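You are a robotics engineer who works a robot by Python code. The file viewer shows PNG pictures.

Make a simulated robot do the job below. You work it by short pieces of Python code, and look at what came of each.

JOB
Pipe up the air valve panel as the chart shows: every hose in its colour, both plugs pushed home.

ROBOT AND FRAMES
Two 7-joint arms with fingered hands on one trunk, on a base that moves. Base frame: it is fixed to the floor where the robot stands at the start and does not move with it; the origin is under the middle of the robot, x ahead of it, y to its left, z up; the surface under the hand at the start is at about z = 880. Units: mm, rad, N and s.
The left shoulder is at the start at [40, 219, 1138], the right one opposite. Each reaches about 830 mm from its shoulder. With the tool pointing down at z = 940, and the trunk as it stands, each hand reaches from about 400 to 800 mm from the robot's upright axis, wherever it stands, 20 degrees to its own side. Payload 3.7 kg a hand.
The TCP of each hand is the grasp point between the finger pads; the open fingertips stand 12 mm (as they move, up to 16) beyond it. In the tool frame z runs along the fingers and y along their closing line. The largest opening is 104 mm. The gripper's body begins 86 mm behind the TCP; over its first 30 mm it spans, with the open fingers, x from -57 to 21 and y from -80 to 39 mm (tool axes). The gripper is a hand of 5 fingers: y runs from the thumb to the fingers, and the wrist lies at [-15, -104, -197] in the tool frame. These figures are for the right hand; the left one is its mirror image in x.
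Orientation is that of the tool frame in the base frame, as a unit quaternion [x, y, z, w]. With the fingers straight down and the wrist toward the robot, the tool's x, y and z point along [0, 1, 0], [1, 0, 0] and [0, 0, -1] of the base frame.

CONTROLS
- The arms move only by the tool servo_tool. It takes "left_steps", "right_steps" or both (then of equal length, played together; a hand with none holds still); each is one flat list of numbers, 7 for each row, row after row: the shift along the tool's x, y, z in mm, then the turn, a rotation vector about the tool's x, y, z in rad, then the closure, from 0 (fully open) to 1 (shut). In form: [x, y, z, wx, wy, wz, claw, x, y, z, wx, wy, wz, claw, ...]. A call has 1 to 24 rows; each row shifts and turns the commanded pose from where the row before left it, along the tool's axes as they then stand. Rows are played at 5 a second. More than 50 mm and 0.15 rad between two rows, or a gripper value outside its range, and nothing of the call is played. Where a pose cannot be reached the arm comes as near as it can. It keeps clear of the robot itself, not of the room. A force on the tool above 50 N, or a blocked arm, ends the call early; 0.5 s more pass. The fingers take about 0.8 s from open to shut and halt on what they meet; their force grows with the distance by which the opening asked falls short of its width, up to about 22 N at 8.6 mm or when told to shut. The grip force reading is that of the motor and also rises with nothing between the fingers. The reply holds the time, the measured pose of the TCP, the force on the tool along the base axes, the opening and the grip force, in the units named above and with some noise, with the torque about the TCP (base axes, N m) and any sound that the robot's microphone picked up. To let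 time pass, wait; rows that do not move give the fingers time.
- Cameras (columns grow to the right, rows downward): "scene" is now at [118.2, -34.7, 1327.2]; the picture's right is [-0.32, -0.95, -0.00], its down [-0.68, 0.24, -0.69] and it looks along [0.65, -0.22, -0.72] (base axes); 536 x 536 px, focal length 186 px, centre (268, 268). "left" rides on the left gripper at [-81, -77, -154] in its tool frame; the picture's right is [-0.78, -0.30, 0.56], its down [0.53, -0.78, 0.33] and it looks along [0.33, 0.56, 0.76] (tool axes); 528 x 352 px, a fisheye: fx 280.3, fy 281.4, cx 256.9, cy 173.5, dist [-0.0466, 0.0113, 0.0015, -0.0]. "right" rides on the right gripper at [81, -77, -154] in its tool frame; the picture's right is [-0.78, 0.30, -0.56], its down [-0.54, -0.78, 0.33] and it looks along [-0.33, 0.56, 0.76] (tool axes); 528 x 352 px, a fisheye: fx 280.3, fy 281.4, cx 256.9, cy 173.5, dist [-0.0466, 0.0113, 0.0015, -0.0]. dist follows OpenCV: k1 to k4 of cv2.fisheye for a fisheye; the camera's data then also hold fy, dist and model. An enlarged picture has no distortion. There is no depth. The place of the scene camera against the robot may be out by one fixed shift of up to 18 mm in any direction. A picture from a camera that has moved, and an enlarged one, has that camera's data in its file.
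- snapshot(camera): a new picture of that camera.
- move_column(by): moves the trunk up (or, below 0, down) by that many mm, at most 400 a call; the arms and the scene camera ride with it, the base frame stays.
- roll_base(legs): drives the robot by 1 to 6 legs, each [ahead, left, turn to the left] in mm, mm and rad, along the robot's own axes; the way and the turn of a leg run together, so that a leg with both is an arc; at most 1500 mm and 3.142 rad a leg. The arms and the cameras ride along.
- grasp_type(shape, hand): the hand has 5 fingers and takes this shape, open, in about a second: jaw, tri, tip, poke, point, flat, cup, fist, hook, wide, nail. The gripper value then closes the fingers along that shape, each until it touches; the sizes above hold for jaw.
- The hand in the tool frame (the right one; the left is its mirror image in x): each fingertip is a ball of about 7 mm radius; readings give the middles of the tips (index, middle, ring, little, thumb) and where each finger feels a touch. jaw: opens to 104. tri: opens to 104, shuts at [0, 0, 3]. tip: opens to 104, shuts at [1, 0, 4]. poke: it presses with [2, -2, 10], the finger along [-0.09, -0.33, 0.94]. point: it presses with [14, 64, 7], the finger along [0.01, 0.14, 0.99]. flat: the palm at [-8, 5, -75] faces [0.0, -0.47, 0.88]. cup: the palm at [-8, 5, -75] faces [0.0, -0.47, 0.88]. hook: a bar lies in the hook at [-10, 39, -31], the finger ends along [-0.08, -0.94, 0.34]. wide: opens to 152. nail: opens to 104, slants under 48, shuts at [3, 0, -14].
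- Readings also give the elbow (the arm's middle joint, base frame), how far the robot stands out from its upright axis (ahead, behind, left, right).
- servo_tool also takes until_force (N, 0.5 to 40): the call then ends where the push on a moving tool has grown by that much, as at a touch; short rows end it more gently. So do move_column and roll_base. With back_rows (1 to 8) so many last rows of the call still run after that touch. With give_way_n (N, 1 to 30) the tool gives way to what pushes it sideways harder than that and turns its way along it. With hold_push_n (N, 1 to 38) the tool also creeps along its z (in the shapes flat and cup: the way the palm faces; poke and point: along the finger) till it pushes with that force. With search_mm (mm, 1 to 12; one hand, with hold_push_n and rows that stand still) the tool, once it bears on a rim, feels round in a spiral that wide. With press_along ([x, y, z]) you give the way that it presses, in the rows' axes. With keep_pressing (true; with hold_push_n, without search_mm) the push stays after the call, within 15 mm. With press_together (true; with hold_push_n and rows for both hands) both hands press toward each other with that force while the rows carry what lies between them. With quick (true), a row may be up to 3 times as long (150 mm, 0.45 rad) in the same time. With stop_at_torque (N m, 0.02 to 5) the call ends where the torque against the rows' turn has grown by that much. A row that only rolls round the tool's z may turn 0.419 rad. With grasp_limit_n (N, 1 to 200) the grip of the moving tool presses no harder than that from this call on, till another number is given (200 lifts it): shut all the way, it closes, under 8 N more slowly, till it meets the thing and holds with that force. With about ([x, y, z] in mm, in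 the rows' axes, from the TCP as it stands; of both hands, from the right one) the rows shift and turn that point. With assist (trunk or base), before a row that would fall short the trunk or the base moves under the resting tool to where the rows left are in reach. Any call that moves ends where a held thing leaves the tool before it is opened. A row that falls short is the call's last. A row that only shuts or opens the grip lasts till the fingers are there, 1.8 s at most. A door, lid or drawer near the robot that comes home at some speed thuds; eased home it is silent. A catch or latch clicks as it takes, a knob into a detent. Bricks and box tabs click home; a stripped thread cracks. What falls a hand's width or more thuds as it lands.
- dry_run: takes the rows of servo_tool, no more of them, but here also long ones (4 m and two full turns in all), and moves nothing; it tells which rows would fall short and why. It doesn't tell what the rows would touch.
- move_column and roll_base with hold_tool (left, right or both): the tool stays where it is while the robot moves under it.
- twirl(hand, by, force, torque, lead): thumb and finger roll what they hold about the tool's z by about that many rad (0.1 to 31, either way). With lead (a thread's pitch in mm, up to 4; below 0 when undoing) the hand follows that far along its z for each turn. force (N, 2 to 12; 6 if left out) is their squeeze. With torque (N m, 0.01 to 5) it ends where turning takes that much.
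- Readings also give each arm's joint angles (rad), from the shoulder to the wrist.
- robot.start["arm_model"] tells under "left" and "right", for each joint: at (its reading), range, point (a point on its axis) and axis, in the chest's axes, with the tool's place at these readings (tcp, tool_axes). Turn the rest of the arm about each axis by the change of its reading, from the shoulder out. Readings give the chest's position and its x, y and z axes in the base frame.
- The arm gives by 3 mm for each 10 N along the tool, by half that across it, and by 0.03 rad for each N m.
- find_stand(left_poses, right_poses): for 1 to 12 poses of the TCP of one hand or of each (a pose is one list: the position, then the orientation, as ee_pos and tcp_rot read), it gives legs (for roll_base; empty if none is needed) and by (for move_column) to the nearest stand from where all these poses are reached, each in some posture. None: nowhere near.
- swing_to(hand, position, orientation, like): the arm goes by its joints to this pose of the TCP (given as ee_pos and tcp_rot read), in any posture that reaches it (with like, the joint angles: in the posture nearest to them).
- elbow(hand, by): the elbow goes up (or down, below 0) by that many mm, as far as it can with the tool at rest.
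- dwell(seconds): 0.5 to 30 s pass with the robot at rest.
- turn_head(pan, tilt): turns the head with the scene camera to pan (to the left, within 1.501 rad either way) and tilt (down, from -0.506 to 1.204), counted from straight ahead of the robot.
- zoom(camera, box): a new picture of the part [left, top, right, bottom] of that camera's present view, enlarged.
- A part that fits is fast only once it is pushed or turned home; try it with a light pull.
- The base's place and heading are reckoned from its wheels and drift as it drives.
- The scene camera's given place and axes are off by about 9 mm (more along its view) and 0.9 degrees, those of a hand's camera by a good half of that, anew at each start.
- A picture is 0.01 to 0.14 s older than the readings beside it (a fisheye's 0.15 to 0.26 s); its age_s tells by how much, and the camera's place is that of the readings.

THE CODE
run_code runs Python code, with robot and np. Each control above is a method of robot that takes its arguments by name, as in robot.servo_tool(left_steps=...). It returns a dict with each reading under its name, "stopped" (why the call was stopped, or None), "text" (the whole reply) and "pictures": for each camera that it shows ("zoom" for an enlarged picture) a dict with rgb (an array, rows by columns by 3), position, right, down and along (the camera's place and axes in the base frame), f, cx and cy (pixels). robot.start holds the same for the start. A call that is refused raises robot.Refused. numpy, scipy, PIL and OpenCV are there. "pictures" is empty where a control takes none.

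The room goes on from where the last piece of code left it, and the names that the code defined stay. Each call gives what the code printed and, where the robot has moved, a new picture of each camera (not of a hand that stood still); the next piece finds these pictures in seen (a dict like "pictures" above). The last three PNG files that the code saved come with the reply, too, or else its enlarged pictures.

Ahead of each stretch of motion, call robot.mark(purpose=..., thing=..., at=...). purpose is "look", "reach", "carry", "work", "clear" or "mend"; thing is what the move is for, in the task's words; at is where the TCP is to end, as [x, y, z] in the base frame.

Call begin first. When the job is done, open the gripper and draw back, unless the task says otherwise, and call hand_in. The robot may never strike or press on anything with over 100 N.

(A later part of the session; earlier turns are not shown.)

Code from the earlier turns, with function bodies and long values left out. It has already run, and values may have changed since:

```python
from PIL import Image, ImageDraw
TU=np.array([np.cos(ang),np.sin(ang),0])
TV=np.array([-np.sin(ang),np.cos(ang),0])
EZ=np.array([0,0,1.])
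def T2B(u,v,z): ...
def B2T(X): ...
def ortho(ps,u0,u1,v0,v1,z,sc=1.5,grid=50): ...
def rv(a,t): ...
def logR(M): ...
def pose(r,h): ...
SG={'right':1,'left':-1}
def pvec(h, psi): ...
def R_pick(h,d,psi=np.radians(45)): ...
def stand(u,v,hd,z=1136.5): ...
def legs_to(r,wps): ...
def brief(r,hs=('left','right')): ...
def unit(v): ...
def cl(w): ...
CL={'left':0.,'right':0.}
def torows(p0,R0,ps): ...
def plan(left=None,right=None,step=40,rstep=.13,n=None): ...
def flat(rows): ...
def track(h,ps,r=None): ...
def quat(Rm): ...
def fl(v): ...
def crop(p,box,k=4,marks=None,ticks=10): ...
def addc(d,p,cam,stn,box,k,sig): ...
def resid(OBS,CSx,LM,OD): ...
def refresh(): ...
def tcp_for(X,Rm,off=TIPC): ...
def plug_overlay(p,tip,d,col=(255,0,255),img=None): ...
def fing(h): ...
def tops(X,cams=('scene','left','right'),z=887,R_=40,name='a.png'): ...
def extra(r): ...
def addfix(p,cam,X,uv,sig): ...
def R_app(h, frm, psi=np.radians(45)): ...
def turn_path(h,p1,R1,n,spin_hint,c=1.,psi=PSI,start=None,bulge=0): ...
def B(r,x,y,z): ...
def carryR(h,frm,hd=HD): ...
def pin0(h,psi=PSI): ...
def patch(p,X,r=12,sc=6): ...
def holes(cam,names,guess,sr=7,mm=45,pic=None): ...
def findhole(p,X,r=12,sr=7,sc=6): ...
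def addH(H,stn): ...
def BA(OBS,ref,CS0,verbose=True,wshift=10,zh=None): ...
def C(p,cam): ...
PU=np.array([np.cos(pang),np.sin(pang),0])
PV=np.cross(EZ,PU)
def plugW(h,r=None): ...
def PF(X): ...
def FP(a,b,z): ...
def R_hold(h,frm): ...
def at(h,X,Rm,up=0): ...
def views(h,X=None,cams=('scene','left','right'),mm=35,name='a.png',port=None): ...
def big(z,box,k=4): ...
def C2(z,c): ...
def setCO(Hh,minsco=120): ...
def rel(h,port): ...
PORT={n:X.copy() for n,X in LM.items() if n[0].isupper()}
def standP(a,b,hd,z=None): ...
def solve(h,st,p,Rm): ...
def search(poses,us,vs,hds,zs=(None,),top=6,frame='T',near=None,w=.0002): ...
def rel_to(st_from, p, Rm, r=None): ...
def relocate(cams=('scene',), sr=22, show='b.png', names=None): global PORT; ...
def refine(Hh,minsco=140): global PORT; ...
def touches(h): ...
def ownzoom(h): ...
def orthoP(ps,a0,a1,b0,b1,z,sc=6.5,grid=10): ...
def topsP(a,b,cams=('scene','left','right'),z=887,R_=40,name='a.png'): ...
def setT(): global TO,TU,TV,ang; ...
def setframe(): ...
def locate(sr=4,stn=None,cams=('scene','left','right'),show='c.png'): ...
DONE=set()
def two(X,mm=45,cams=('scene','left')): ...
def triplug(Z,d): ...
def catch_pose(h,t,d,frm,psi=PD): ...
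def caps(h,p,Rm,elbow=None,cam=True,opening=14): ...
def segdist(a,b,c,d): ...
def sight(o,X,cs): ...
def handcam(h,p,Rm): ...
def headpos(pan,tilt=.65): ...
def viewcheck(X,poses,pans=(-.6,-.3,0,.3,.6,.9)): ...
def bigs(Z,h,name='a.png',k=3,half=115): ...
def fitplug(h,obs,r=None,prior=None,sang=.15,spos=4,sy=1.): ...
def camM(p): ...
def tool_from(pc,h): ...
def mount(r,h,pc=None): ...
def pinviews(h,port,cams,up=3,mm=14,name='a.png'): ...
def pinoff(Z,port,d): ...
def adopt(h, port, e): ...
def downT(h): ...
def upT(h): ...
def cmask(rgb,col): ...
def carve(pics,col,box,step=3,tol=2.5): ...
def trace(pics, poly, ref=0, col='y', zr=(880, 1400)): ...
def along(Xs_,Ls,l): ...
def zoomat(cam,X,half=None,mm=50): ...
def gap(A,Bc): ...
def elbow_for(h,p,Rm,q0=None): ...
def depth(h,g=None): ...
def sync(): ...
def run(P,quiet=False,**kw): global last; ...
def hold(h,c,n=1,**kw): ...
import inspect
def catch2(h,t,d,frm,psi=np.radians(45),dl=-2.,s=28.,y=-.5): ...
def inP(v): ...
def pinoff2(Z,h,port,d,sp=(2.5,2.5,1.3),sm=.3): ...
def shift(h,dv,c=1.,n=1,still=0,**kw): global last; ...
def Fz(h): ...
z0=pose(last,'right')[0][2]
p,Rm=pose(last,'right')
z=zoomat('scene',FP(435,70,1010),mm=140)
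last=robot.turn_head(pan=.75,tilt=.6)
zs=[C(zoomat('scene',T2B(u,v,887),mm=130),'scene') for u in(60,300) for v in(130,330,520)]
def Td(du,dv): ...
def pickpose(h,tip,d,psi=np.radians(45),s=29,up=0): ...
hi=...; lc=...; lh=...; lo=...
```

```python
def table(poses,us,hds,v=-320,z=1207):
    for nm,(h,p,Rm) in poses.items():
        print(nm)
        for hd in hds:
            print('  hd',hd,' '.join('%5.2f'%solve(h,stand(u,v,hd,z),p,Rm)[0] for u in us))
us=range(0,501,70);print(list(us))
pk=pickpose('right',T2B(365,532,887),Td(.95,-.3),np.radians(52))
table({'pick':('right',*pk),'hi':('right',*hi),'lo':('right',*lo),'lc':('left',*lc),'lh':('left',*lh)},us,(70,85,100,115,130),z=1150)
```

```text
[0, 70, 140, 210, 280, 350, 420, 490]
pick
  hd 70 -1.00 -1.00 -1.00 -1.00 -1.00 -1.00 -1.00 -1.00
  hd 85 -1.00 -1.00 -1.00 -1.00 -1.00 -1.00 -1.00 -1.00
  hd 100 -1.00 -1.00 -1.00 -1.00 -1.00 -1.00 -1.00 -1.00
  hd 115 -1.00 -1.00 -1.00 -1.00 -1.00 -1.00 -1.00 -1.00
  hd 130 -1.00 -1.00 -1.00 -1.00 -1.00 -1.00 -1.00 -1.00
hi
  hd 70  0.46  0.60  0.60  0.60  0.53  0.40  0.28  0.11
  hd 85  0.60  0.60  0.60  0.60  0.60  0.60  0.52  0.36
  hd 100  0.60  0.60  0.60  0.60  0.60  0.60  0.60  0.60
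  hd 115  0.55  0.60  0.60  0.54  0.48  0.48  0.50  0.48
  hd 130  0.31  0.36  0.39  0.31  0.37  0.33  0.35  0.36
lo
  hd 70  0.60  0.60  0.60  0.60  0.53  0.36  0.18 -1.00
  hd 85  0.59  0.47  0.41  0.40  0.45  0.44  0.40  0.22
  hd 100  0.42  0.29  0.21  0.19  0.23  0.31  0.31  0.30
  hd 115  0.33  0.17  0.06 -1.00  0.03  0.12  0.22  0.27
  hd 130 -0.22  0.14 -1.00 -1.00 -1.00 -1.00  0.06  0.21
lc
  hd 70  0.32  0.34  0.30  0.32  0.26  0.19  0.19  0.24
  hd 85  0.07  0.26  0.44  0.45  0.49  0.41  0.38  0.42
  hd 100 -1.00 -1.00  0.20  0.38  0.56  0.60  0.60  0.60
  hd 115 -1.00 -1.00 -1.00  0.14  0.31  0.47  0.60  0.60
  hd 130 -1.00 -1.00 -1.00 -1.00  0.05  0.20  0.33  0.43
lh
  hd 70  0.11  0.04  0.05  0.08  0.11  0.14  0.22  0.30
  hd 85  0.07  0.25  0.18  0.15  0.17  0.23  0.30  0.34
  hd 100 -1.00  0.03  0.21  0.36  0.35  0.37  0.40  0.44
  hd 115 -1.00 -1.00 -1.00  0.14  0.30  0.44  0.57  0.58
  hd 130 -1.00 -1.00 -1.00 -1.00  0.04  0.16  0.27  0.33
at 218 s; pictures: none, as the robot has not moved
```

```python
def best(h,p,Rm,us,hds,zs=(1207,1100,1030),v=-320):
    for hd in hds:
        o=max((solve(h,stand(u,v,hd,z),p,Rm)[0],u,z) for u in us for z in zs);print('  hd',hd,'m %.2f u %d z %d'%o,end=' |')
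    print()
for psi in(52,70,90):
    print('right B2far',psi);best('right',*pickpose('right',T2B(365,532,887),Td(.95,-.3),np.radians(psi)),range(-50,400,60),(120,135,150,165))
for psi in(52,70,90):
    print('left B1near',psi);best('left',*pickpose('left',T2B(66,544,887),Td(-.96,.27),np.radians(psi)),range(100,600,60),(60,45,30,15))
for psi in(90,110):
    print('left B2far mirrored',psi);best('left',*pickpose('left',T2B(365-58*.95,532+58*.3,887),Td(-.95,.3),np.radians(psi)),range(250,800,60),(60,45,30,15))
```

```text
right B2far 52
  hd 120 m -1.00 u 370 z 1207 |  hd 135 m -1.00 u 370 z 1207 |  hd 150 m 0.34 u 130 z 1030 |  hd 165 m 0.47 u 190 z 1030 |
right B2far 70
  hd 120 m -1.00 u 370 z 1207 |  hd 135 m 0.22 u 130 z 1100 |  hd 150 m 0.52 u 190 z 1100 |  hd 165 m 0.60 u 250 z 1100 |
right B2far 90
  hd 120 m -1.00 u 370 z 1207 |  hd 135 m 0.47 u 190 z 1100 |  hd 150 m 0.60 u 310 z 1100 |  hd 165 m 0.60 u 370 z 1207 |
left B1near 52
  hd 60 m 0.40 u 340 z 1030 |  hd 45 m 0.60 u 400 z 1100 |  hd 30 m 0.60 u 460 z 1100 |  hd 15 m 0.60 u 340 z 1207 |
left B1near 70
  hd 60 m 0.20 u 280 z 1100 |  hd 45 m 0.60 u 280 z 1100 |  hd 30 m 0.60 u 340 z 1100 |  hd 15 m 0.60 u 160 z 1207 |
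left B1near 90
  hd 60 m -1.00 u 580 z 1207 |  hd 45 m 0.45 u 160 z 1100 |  hd 30 m 0.60 u 220 z 1100 |  hd 15 m 0.57 u 100 z 1030 |
left B2far mirrored 90
  hd 60 m -1.00 u 790 z 1207 |  hd 45 m 0.39 u 430 z 1100 |  hd 30 m 0.60 u 430 z 1100 |  hd 15 m 0.60 u 310 z 1100 |
left B2far mirrored 110
  hd 60 m -1.00 u 790 z 1207 |  hd 45 m 0.09 u 370 z 1100 |  hd 30 m 0.46 u 310 z 1100 |  hd 15 m 0.57 u 250 z 1030 |
at 218 s; pictures: none, as the robot has not moved
```

```python
pk=pickpose('left',T2B(73,583,887),Td(-.95,.31),np.radians(52))
res=[]
for hd in(35,45,55):
  for u in range(260,521,50):
    for z1 in(1130,1060):
      m0=solve('left',stand(u,-320,hd,z1),*pk)[0]
      if m0<.2: continue
      for du,cv in((0,160),(80,160),(160,160),(80,230),(160,230)):
        st=stand(u,-320,hd,1207);cu=u+du
        ms=[solve(h,st,p,Rm)[0] for h,p,Rm in[('left',T2B(cu-30,cv,1265),R_app('left',-85)),('right',T2B(cu,cv,985),R_app('right',30)),('right',T2B(cu+50,cv,1265),R_app('right',30)),('left',T2B(cu-20,cv,985),R_app('left',-85))]]
        res.append((min(ms+[m0]),hd,u,z1,cu,cv,m0,ms))
res.sort(key=lambda r:-r[0])
for r in res[:10]: print(r[1:6],'%.2f'%r[6],np.round(r[7],2).tolist())
print(last['stands out'])
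```

```text
(45, 360, 1130, 520, 230) 0.37 [0.11, 0.18, 0.2, 0.22]
(45, 360, 1060, 520, 230) 0.42 [0.11, 0.18, 0.2, 0.22]
(45, 260, 1130, 420, 230) 0.38 [0.11, 0.18, 0.2, 0.22]
(45, 260, 1060, 420, 230) 0.44 [0.11, 0.18, 0.2, 0.22]
(45, 310, 1130, 470, 230) 0.40 [0.11, 0.18, 0.2, 0.22]
(45, 310, 1060, 470, 230) 0.45 [0.11, 0.18, 0.2, 0.22]
(45, 410, 1130, 570, 230) 0.29 [0.11, 0.18, 0.2, 0.22]
(45, 410, 1060, 570, 230) 0.35 [0.11, 0.18, 0.2, 0.22]
(45, 310, 1130, 470, 160) 0.40 [0.06, 0.33, 0.36, 0.03]
(45, 310, 1060, 470, 160) 0.45 [0.06, 0.33, 0.36, 0.03]
[590.0, 311.0, 492.0, 529.0]
at 218 s; pictures: none, as the robot has not moved
```

```python
res=[]
hd,u=45,300
st=stand(u,-320,hd,1207)
for cu,cv in((340,200),(400,200),(460,200),(400,270),(460,270)):
    o=[]
    for nm,h,du,z,fr in[('Lhi','left',-30,1265,(-85,-105,-125)),('Rlo','right',0,985,(-10,10,30,50)),('Rhi','right',50,1265,(-10,10,30,50)),('Llo','left',-20,985,(-85,-105,-125))]:
        o.append(nm+' '+' '.join('%5.2f'%solve(h,st,T2B(cu+du,cv,z),R_app(h,f))[0] for f in fr))
    print(cu,cv,' | '.join(o))
print('insert')
for fl_,fr_ in((-80,0),(-80,20),(-95,10)):
    o=search([('left',PORT['PUSH3']+20*EZ,R_app('left',fl_)),('right',PORT['A3']+20*EZ,R_app('right',fr_)),('left',PORT['PUSH3']+170*EZ,R_app('left',fl_)),('right',PORT['A3']+170*EZ,R_app('right',fr_))],range(480,801,60),(-320,),(55,65,75),zs=(1207,),top=3)
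```

```text
340 200 Lhi  0.17  0.31  0.52 | Rlo -1.00 -1.00 -1.00  0.12 | Rhi -1.00 -1.00  0.07  0.15 | Llo -1.00  0.14  0.11
400 200 Lhi  0.13  0.32  0.51 | Rlo -1.00 -1.00  0.13  0.24 | Rhi -1.00  0.04  0.17  0.25 | Llo  0.04  0.16  0.36
460 200 Lhi  0.08  0.34  0.54 | Rlo -1.00  0.09  0.25  0.34 | Rhi -1.00  0.14  0.27  0.32 | Llo  0.14  0.22  0.40
400 270 Lhi  0.25  0.55  0.60 | Rlo -1.00 -1.00 -1.00  0.05 | Rhi -1.00 -1.00 -1.00  0.03 | Llo  0.26  0.41  0.60
460 270 Lhi  0.15  0.46  0.60 | Rlo -1.00 -1.00  0.08  0.14 | Rhi -1.00 -1.00  0.08  0.08 | Llo  0.35  0.46  0.60
insert
(480, -320, 55, 1207) [0.52 0.6  0.55 0.42]
(540, -320, 55, 1207) [0.6  0.56 0.54 0.3 ]
(480, -320, 65, 1207) [0.29 0.6  0.32 0.32]
(540, -320, 55, 1207) [0.6  0.6  0.54 0.59]
(480, -320, 55, 1207) [0.52 0.6  0.55 0.6 ]
(600, -320, 55, 1207) [0.6  0.6  0.49 0.48]
(480, -320, 55, 1207) [0.6  0.6  0.6  0.56]
(540, -320, 55, 1207) [0.6  0.6  0.6  0.44]
(480, -320, 65, 1207) [0.38 0.6  0.41 0.48]
at 218 s; pictures: none, as the robot has not moved
```

```python
for z in(1207,1170,1140):
  for hd in(38,45):
    for u in(240,300):
      st=stand(u,-320,hd,z);cu,cv=u+170,230
      print(z,hd,u,' '.join('%5.2f'%solve(h,st,p,Rm)[0] for h,p,Rm in[('left',*pk),('left',T2B(cu-30,cv,1265),R_app('left',-120)),('right',T2B(cu,cv,985),R_app('right',45)),('right',T2B(cu+50,cv-20,1265),R_app('right',45)),('left',T2B(cu-20,cv,985),R_app('left',-120))]))
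```

```text
1207 38 240  0.37  0.53  0.13  0.16  0.39
1207 38 300  0.38  0.53  0.13  0.16  0.39
1207 45 240  0.16  0.55  0.27  0.30  0.47
1207 45 300  0.21  0.55  0.27  0.30  0.47
1170 38 240  0.46  0.46  0.13  0.13  0.36
1170 38 300  0.47  0.46  0.13  0.13  0.36
1170 45 240  0.28  0.46  0.27  0.29  0.44
1170 45 300  0.33  0.46  0.27  0.29  0.44
1140 38 240  0.51  0.37  0.12  0.10  0.34
1140 38 300  0.52  0.37  0.12  0.10  0.34
1140 45 240  0.35  0.39  0.26  0.26  0.42
1140 45 300  0.39  0.39  0.26  0.26  0.42
at 218 s; pictures: none, as the robot has not moved
```

```python
ST=stand(290,-320,45,1170)
pl,Rl=rel_to(ST,T2B(170,300,1130),pk[1]);pr,Rr=rel_to(ST,T2B(570,130,1150),R_app('right',45))
print(B2T(pl),B2T(pr),PF(pr))
p0,R0=pose(last,'right')
P=plan(right=[(p0+70*EZ-45*PV,R0,cl(30)),(FP(400,-70,1140),rv(unit(logR(Rr@R0.T)),.4*np.linalg.norm(logR(Rr@R0.T)))@R0,cl(30)),(pr,Rr,cl(30))],step=45)
p0,R0=pose(last,'left')
Pl=plan(left=[(p0+60*EZ-60*PU,R0,cl(27)),(pl,Rl,cl(27))],step=45)
print(len(P['right']),len(Pl['left']),np.degrees(np.linalg.norm(logR(R0.T@Rl))))
def merge(*Ps):
    P={};[P.update(p) for p in Ps];N=max(len(v) for v in P.values())
    for h,v in P.items():
        if len(v)<N:
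            # stretch evenly
            src=[(*pose(last,h),CL[h])]+v;out=[]
            for t in np.arange(1,N+1)*len(v)/N:
                i=min(int(t),len(v)-1);f=t-i;a,b=src[i],src[i+1]
                out.append((a[0]+(b[0]-a[0])*f,a[1]@rv(unit(logR(a[1].T@b[1])+1e-12),f*np.linalg.norm(logR(a[1].T@b[1]))),a[2]+(b[2]-a[2])*f))
            P[h]=out
    return P
def mingap(P):
    N=max(len(v) for v in P.values());g=[]
    for i in range(N):
        a,b=[(P[h][i][:2] if h in P else pose(last,h)) for h in('left','right')];g.append(gap(caps('left',*a),caps('right',*b))[0])
    print('  min hand gap %.0f at row %d'%(min(g),int(np.argmin(g))))
P=merge(P,Pl);track('left',P['left']);track('right',P['right']);mingap(P)
r=robot.dry_run(**{h+'_steps':flat(torows(*pose(last,h),ps)[:24]) for h,ps in P.items()});print(r['text'][:300])
```

```text
[ 271.5  126.3 1130. ] [ 696.6  216.8 1150. ] [ 212.    78.6 1150. ]
11 15 92.93160525814693
  track left end [ 1.51  1.52 -1.18  2.14  0.81 -1.92  0.58] min margin 0.08 maxerr 0.0
  track right end [ 1.41  0.3  -1.12  1.66  1.07 -1.08  1.44] min margin 0.43 maxerr 0.0
  min hand gap 227 at row 0
every row is in reach
left fingertips at the last pose, as now bent (base frame): [[618.0, -357.0, 1125.0], [643.0, -379.0, 1171.0], [636.0, -384.0, 1188.0], [631.0, -385.0, 1200.0], [621.0, -399.0, 1126.0]]
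right fingertips at the last pose, as now bent (base frame): [[1057.0, -355.0, 1146.0], [109
at 218 s; pictures: scene
```

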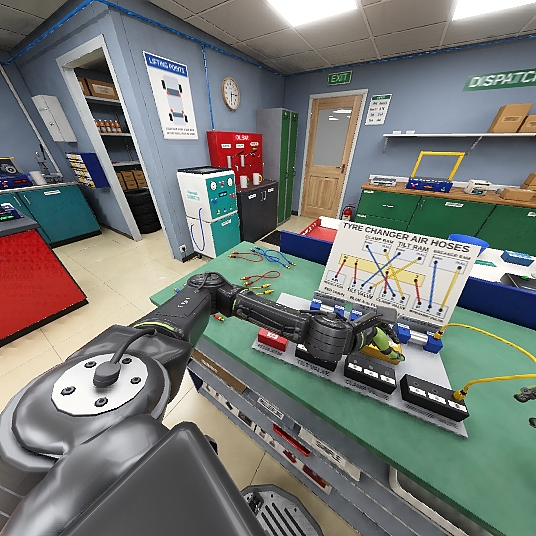

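```python
pl,Rl=rel_to(ST,pk[0]-50*TV+200*EZ,pk[1])
p0,R0=pose(last,'left')
Pl=plan(left=[(p0+60*EZ-70*PU,R0,cl(27)),(pl,Rl,cl(27))],step=46)
p0,R0=pose(last,'right')
P=plan(right=[(p0+70*EZ-45*PV,R0,cl(30)),(FP(400,-70,1150),rv(unit(logR(Rr@R0.T)),.4*np.linalg.norm(logR(Rr@R0.T)))@R0,cl(30)),(pr+30*EZ,Rr,cl(30))],step=45)
P=merge(P,Pl);track('left',P['left']);print(len(P['left']))
robot.mark(purpose='reach',thing='blue hose at the far side of the table',at=fl(pk[0]+160*EZ))
run(P)
last=robot.roll_base(legs=legs_to(last,[(290,-322,45)]));print(last['stopped'],extra(last))
last=robot.move_column(by=1170-last['chest position'][2]);sync();brief(last)
```

```text
track left end [ 1.32  1.29 -1.04  1.16  0.65 -1.29  0.09] min margin 0.11 maxerr 0.0
17
   right err [-1.1 -0.6  0.2] rot 0.005
   left err [-1.7  0.  -1.8] rot 0.004
None []
t 226.7 stopped None base T [ 291.3 -330.3] hd 44.5 chest z 1171.9
  left T [ 114.2  522.1 1050.3] F [0.2, -0.2, 0.6] w 28.0 ff 0.1 q [ 1.43  1.31 -1.21  1.17  0.7  -1.27  0.13]
  right T [ 578.1  123.9 1141.8] F [-0.6, 0.1, -1.3] w 31.5 ff 0.0 q [ 1.32  0.21 -0.91  1.65  1.01 -1.25  1.34]
at 227 s; pictures: scene, right, left
```

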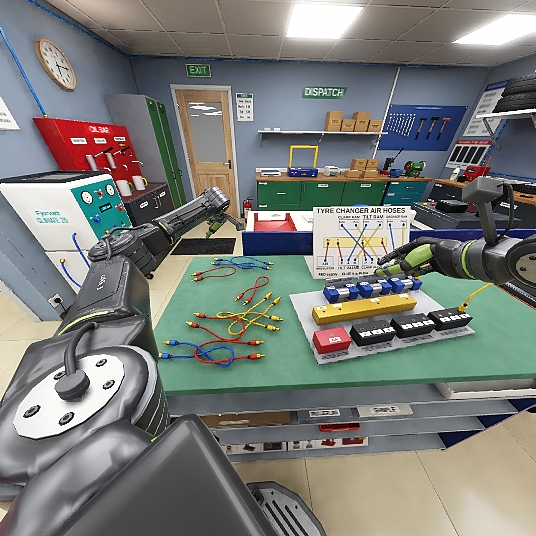

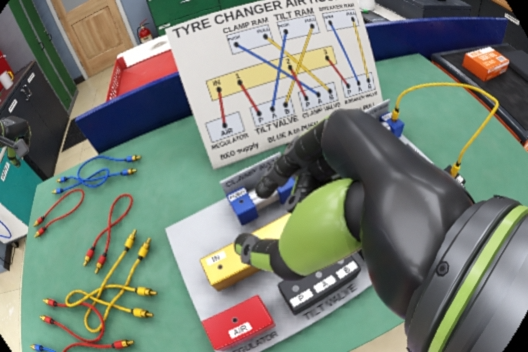

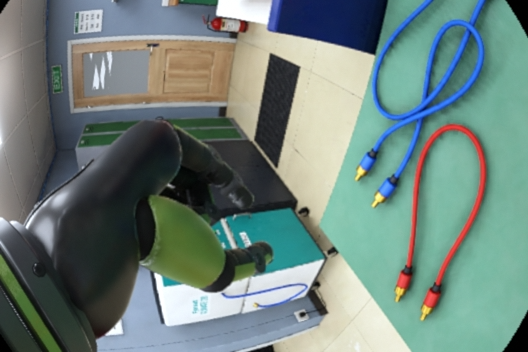

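```python
relocate(show='c.png');g=locate(show=None)
zs=[C(zoomat('scene',T2B(u,v,887),mm=110),'scene') for u in(70,280) for v in(120,290)]
ortho(zs,-30,420,20,370,885,sc=2.4).save('b.png')
z=zoomat('left',T2B(170,555,887),mm=130)
tops(T2B(95,570,887),cams=('left','scene'),R_=50)
Image.fromarray(z['rgb']).resize((800,800)).save('c.png')
```

```text
coarse: score 373 th -0.009 shift 5.7 -5.3
refine th 0.0012 shift [ 0.1 -0.5] s A1 0.2 0.0 | s A2 0.2 0.0 | s A3 0.0 -0.1 | s AIR -0.5 0.5 | s B1 0.2 0.2 | s B2 0.2 0.2 | s IN -0.6 0.3 | s M1 -0.7 0.4 | s M2 -0.1 -0.2 | s M3 0.1 -0.0 | s P1 -1.0 -0.3 | s P2 0.2 -0.3 | s P3 0.2 -0.1 | s PULL1 0.2 0.8 | s PULL2 0.4 -0.0 | s PUSH1 -0.3 0.2 | s PUSH2 -0.1 0.6 | r A1 0.9 -0.6 | r AIR 0.4 -0.2 | r IN 0.1 -0.3 | r P1 -0.3 -0.9 | r PUSH1 0.4 -0.3
at 227 s; pictures: b.png, a.png, c.png
```

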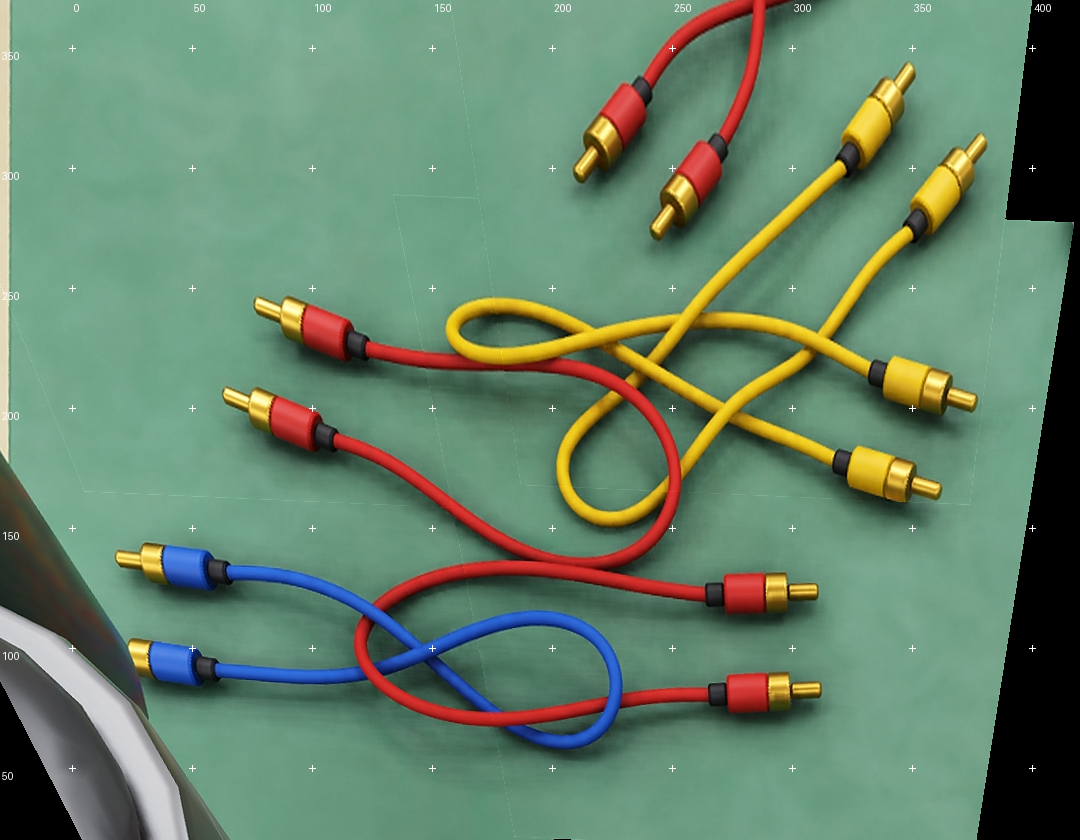

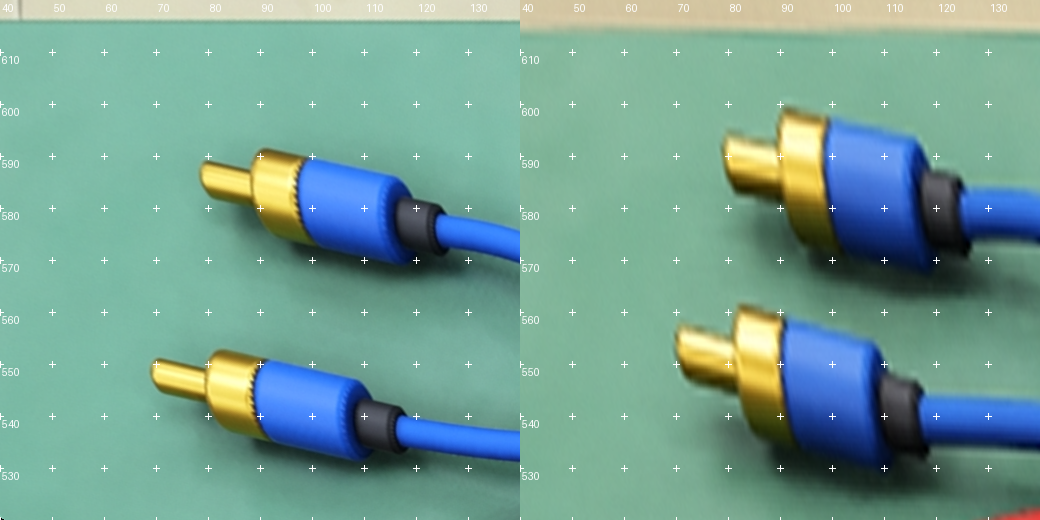

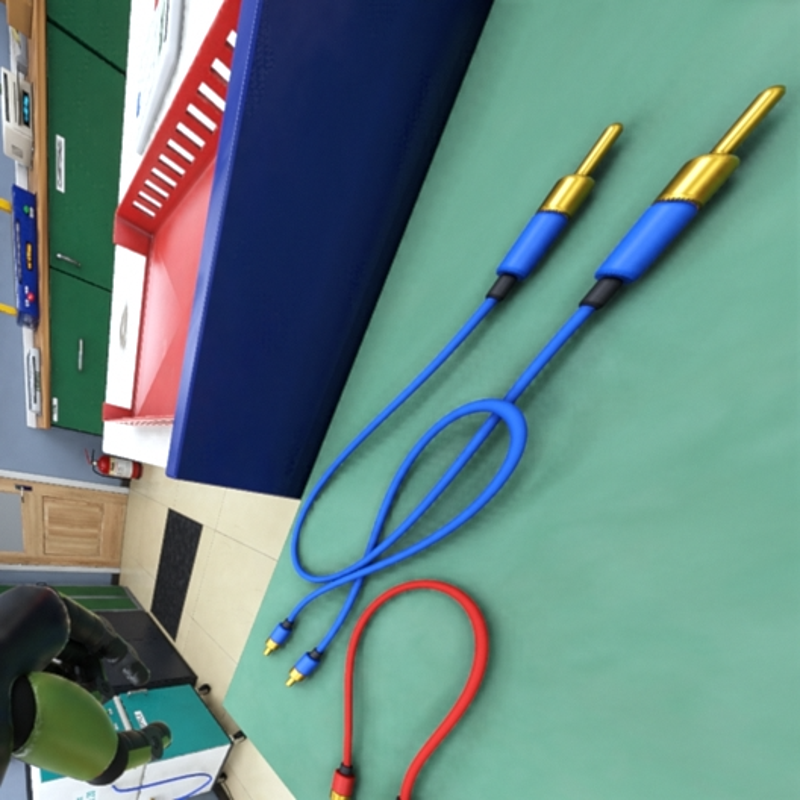

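```python
tip=T2B(79.5,585,887);dpl=Td(-.977,.213)
pk=pickpose('left',tip,dpl,np.radians(50),s=28)
robot.mark(purpose='reach',thing='far plug of the blue hose',at=fl(pk[0]))
P=plan(left=[(pk[0]+75*EZ-8*TV,pk[1],cl(27)),(pk[0]+20*EZ,pk[1],cl(27))],step=35);track('left',P['left'])
run(P);brief(last,('left',))
def pickview(h,X,cams=None):
    refresh();tops(X,cams=cams or (h,'scene'),R_=40)
    p,Rm=pose(last,h);ft=last[h+'_fingertips'];print('index',B2T(p+Rm@np.array(ft[0])),'thumb',B2T(p+Rm@np.array(ft[4])))
pickview('left',tip-25*dpl)
```

```text
track left end [ 1.22  0.94 -1.15  0.5   0.54 -0.91  0.2 ] min margin 0.47 maxerr 0.0
   left err [ 2.3  0.1 -1.3] rot 0.003
t 228.8 stopped None base T [ 289.2 -328.8] hd 44.9 chest z 1172.1
  left T [111.  579.1 908.8] F [-0.2, -0.3, -0.8] w 28.0 ff 0.0 q [ 1.24  0.95 -1.23  0.51  0.59 -0.91  0.21]
index [113.7 600.1 904.5] thumb [104.2 558.5 906.8]
at 229 s; pictures: scene, left, a.png
```

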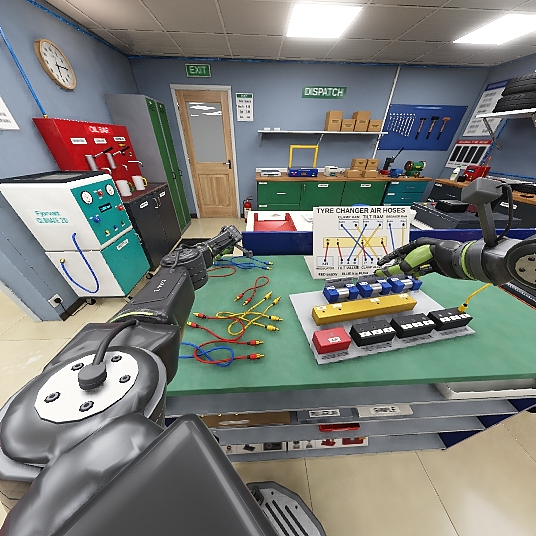

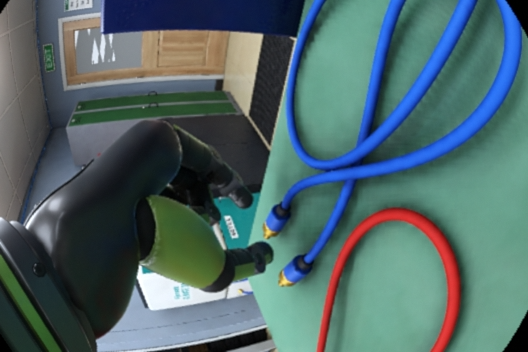

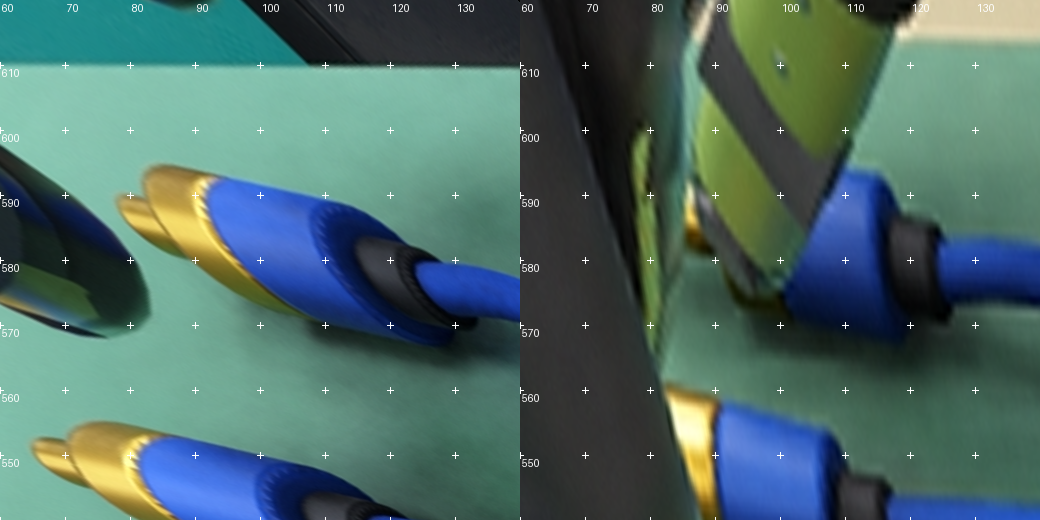

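```python
def pickdown(h,p,Rm):
    run({h:[(p+9*EZ,Rm,cl(27))]},quiet=True)
    run({h:[(p+z*EZ,Rm,cl(27)) for z in(5,2,0,-1.5,-3)]},until_force=2,quiet=True)
    print('  down',last['stopped'],B2T(pose(last,h)[0]),'target',B2T(p),last[h+'_ft_force'],last.get(h+'_touch'))
def pickclose(h,back=0):
    if back: shift(h,back*EZ,c=cl(27))
    hold(h,1.,n=2,grasp_limit_n=5);fing(h)
    shift(h,10*EZ,n=2);hold(h,1.,n=2,grasp_limit_n=200);fing(h)
pk=pickpose('left',T2B(81,585,887),dpl,np.radians(50),s=28)
pickdown('left',*pk)
```

```text
>> ["stopped in row 4 (left hand): the force on the tool changed by as much as was asked; the commanded pose now lies on the row's line, as far along as the tool got"]
  down stopped in row 4 (left hand): the force on the tool changed by as much as was asked; the commanded pose now lies on the row's line, as far along as the tool got [109.7 579.3 892.8] target [110.3 578.6 890.1] [0.0, 0.0, 0.0] [None, None, None, None, [-3.4, -25.4, 12.1]]
at 231 s; pictures: scene, left
```

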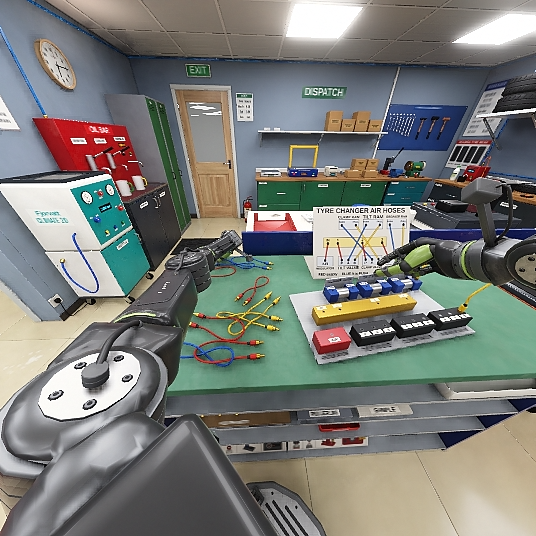

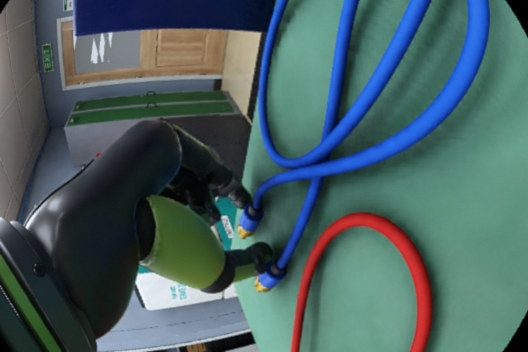

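```python
pickclose('left')
z=ownzoom('left');Image.fromarray(z['rgb']).save('a.png')
```

```text
left tips [-1.4, 12.2, 3.9] [0.2, -13.0, 2.5] touch [[-2.6, 9.3, 7.5], None, None, None, [-1.3, -7.1, 2.9]] w 11.1 ff 2.8 F [0.2, 0.7, 1.4]
  left tips [-1.3, 10.3, 4.0] [-1.9, -12.4, 3.2] touch [[-2.0, 7.1, 3.8], None, None, None, [-1.8, -6.6, 4.0]] w 10.5 ff 9.5 F [-0.4, -0.2, -0.8]
at 235 s; pictures: scene, left, a.png
```

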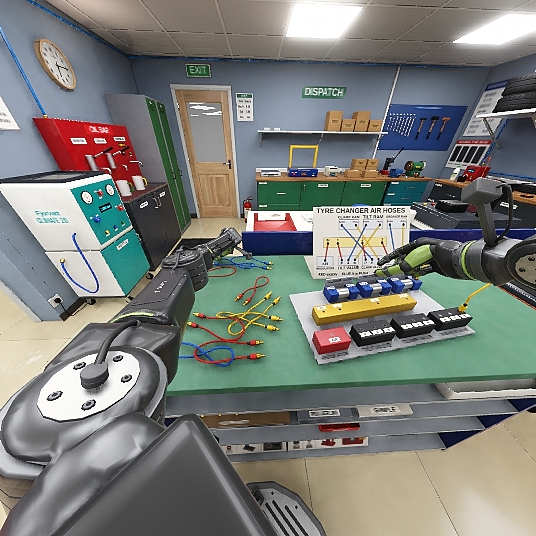

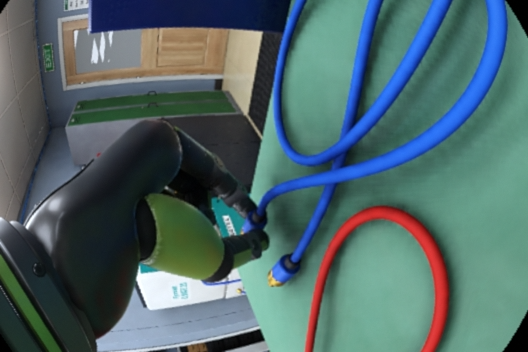

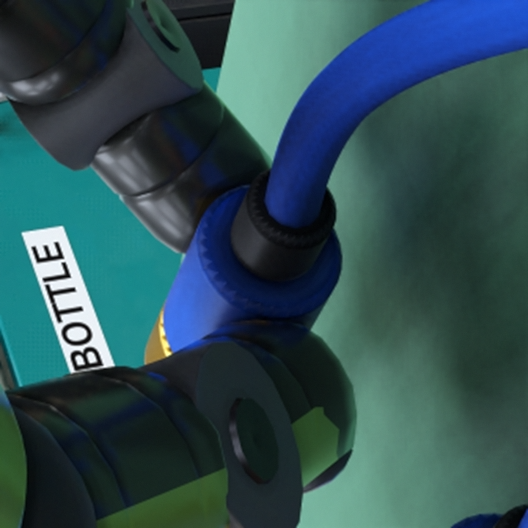

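```python
Rhi=R_app('left',-118,np.radians(50));phi=T2B(415,235,1270)
p0,R0=pose(last,'left');w=logR(R0.T@Rhi);print(w,np.degrees(np.linalg.norm(w)))
def Rfrac(R0,R1,f): w=logR(R0.T@R1);return R0@rv(unit(w+1e-12),f*np.linalg.norm(w))
W=[(T2B(135,565,965),Rfrac(R0,Rhi,.03),1.),(T2B(220,515,1060),Rfrac(R0,Rhi,.25),1.),(T2B(320,430,1170),Rfrac(R0,Rhi,.55),1.)]
P=plan(left=W,step=25,rstep=.08);track('left',P['left']);print(len(P['left']))
robot.mark(purpose='carry',thing='blue hose, out of the tangle',at=fl(W[-1][0]))
run(P);fing('left')
z=zoomat('scene',T2B(240,480,1000),mm=230);Image.fromarray(z['rgb']).resize((900,900)).save('a.png')
```

```text
[ 0.  -1.6  0.1] 90.24916792459305
  track left end [ 1.64  1.07 -0.94  1.18  1.11 -1.6   0.52] min margin 0.41 maxerr 0.0
16
   left err [-0.5 -1.5  2.5] rot 0.007
  left tips [-1.3, 10.3, 4.0] [-1.9, -12.4, 3.2] touch [[-2.9, 7.1, 4.3], None, None, None, [-1.6, -5.1, 3.8]] w 10.4 ff 9.7 F [-0.5, 0.5, -0.3]
at 239 s; pictures: scene, left, a.png
```

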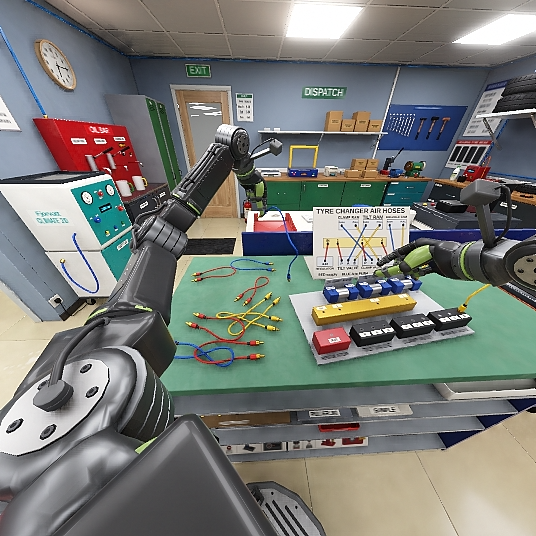

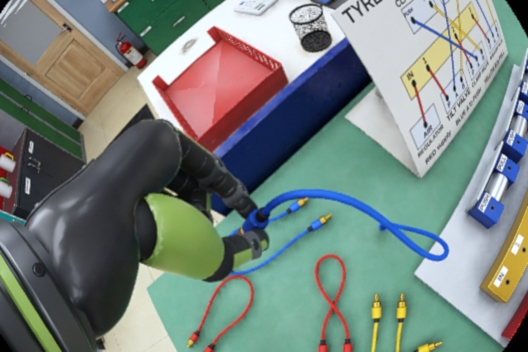

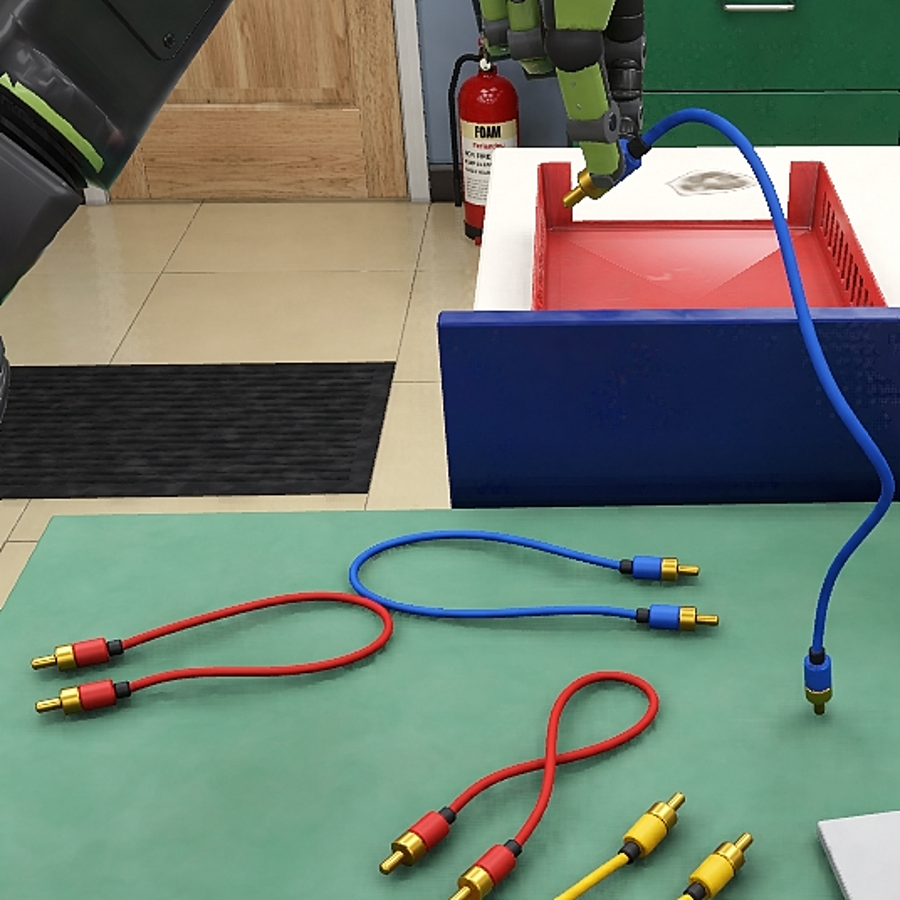

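```python
p0,R0=pose(last,'left')
Rc=R_app('right',45,np.radians(42));nc=unit((Rc[:,2]*[1,1,0]))
pc=T2B(445,200,1000)-85*nc
P=merge(plan(left=[(T2B(325,370,1215),Rfrac(R0,Rhi,.1),1.),(T2B(338,270,1243),Rfrac(R0,Rhi,.3),1.),(T2B(341,245,1245),Rfrac(R0,Rhi,.35),1.),(T2B(342,238,1245),Rfrac(R0,Rhi,.35),1.)],step=20),plan(right=[(pc,Rc,cl(32))],step=30))
track('left',P['left']);track('right',P['right']);mingap(P)
robot.mark(purpose='reach',thing='free plug of the blue hose',at=fl(pc))
run(P);last=robot.dwell(seconds=1.5);sync();fing('left')
z=zoomat('scene',T2B(420,210,1080),mm=230);Image.fromarray(z['rgb']).resize((700,700)).save('b.png')
```

```text
track left end [ 1.88  1.3  -1.03  1.84  1.51 -1.72  1.15] min margin 0.29 maxerr 0.0
  track right end [ 1.22  0.18 -1.27  1.66  0.76 -1.    1.57] min margin 0.58 maxerr 0.0
  min hand gap 212 at row 12
  >> ['heard: thud', 'stopped in row 5 (left hand): the held thing left the tool; the commanded pose is now the measured one']
   left err [  1.8 141.  -36.1] rot 0.184
   right err [ 41.1 -20.1 102.7] rot 0.044
  left tips [-2.1, 4.4, 3.9] [3.3, -3.0, 1.9] touch None w 0.0 ff 21.5 F [-0.2, -0.7, -0.7]
at 242 s; pictures: scene, right, left, b.png
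```

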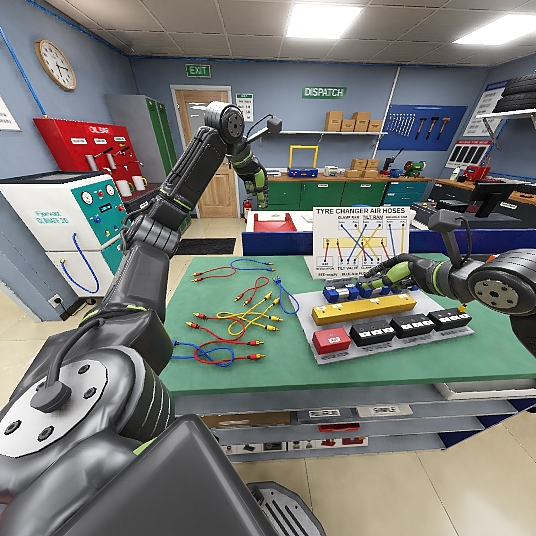

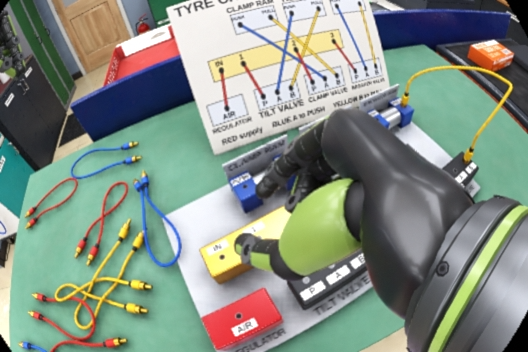

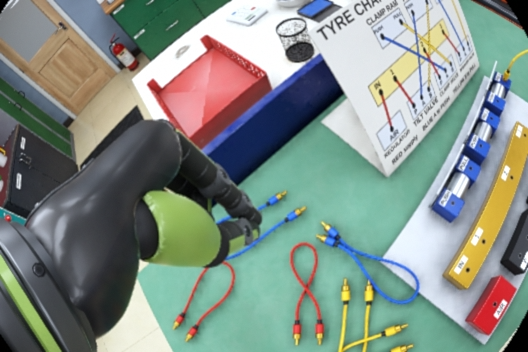

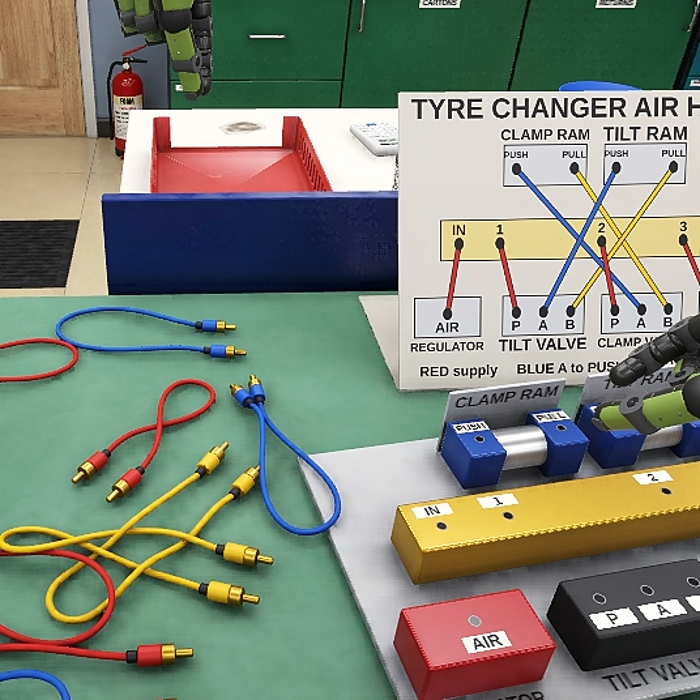

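```python
brief(last)
tops(T2B(350,400,887),cams=('left','scene','right'),R_=50)
zs=[C(zoomat('left',T2B(380,320,887),mm=130),'left')]
ortho(zs,250,520,180,470,885,sc=2.5).save('b.png')
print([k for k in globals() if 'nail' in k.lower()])
```

```text
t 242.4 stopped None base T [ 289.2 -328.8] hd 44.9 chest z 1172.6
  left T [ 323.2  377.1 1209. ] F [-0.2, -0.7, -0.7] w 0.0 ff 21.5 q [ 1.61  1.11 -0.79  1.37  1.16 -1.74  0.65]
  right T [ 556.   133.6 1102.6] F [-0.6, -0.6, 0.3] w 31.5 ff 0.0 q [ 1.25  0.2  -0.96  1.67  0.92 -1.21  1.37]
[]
at 242 s; pictures: a.png, b.png
```

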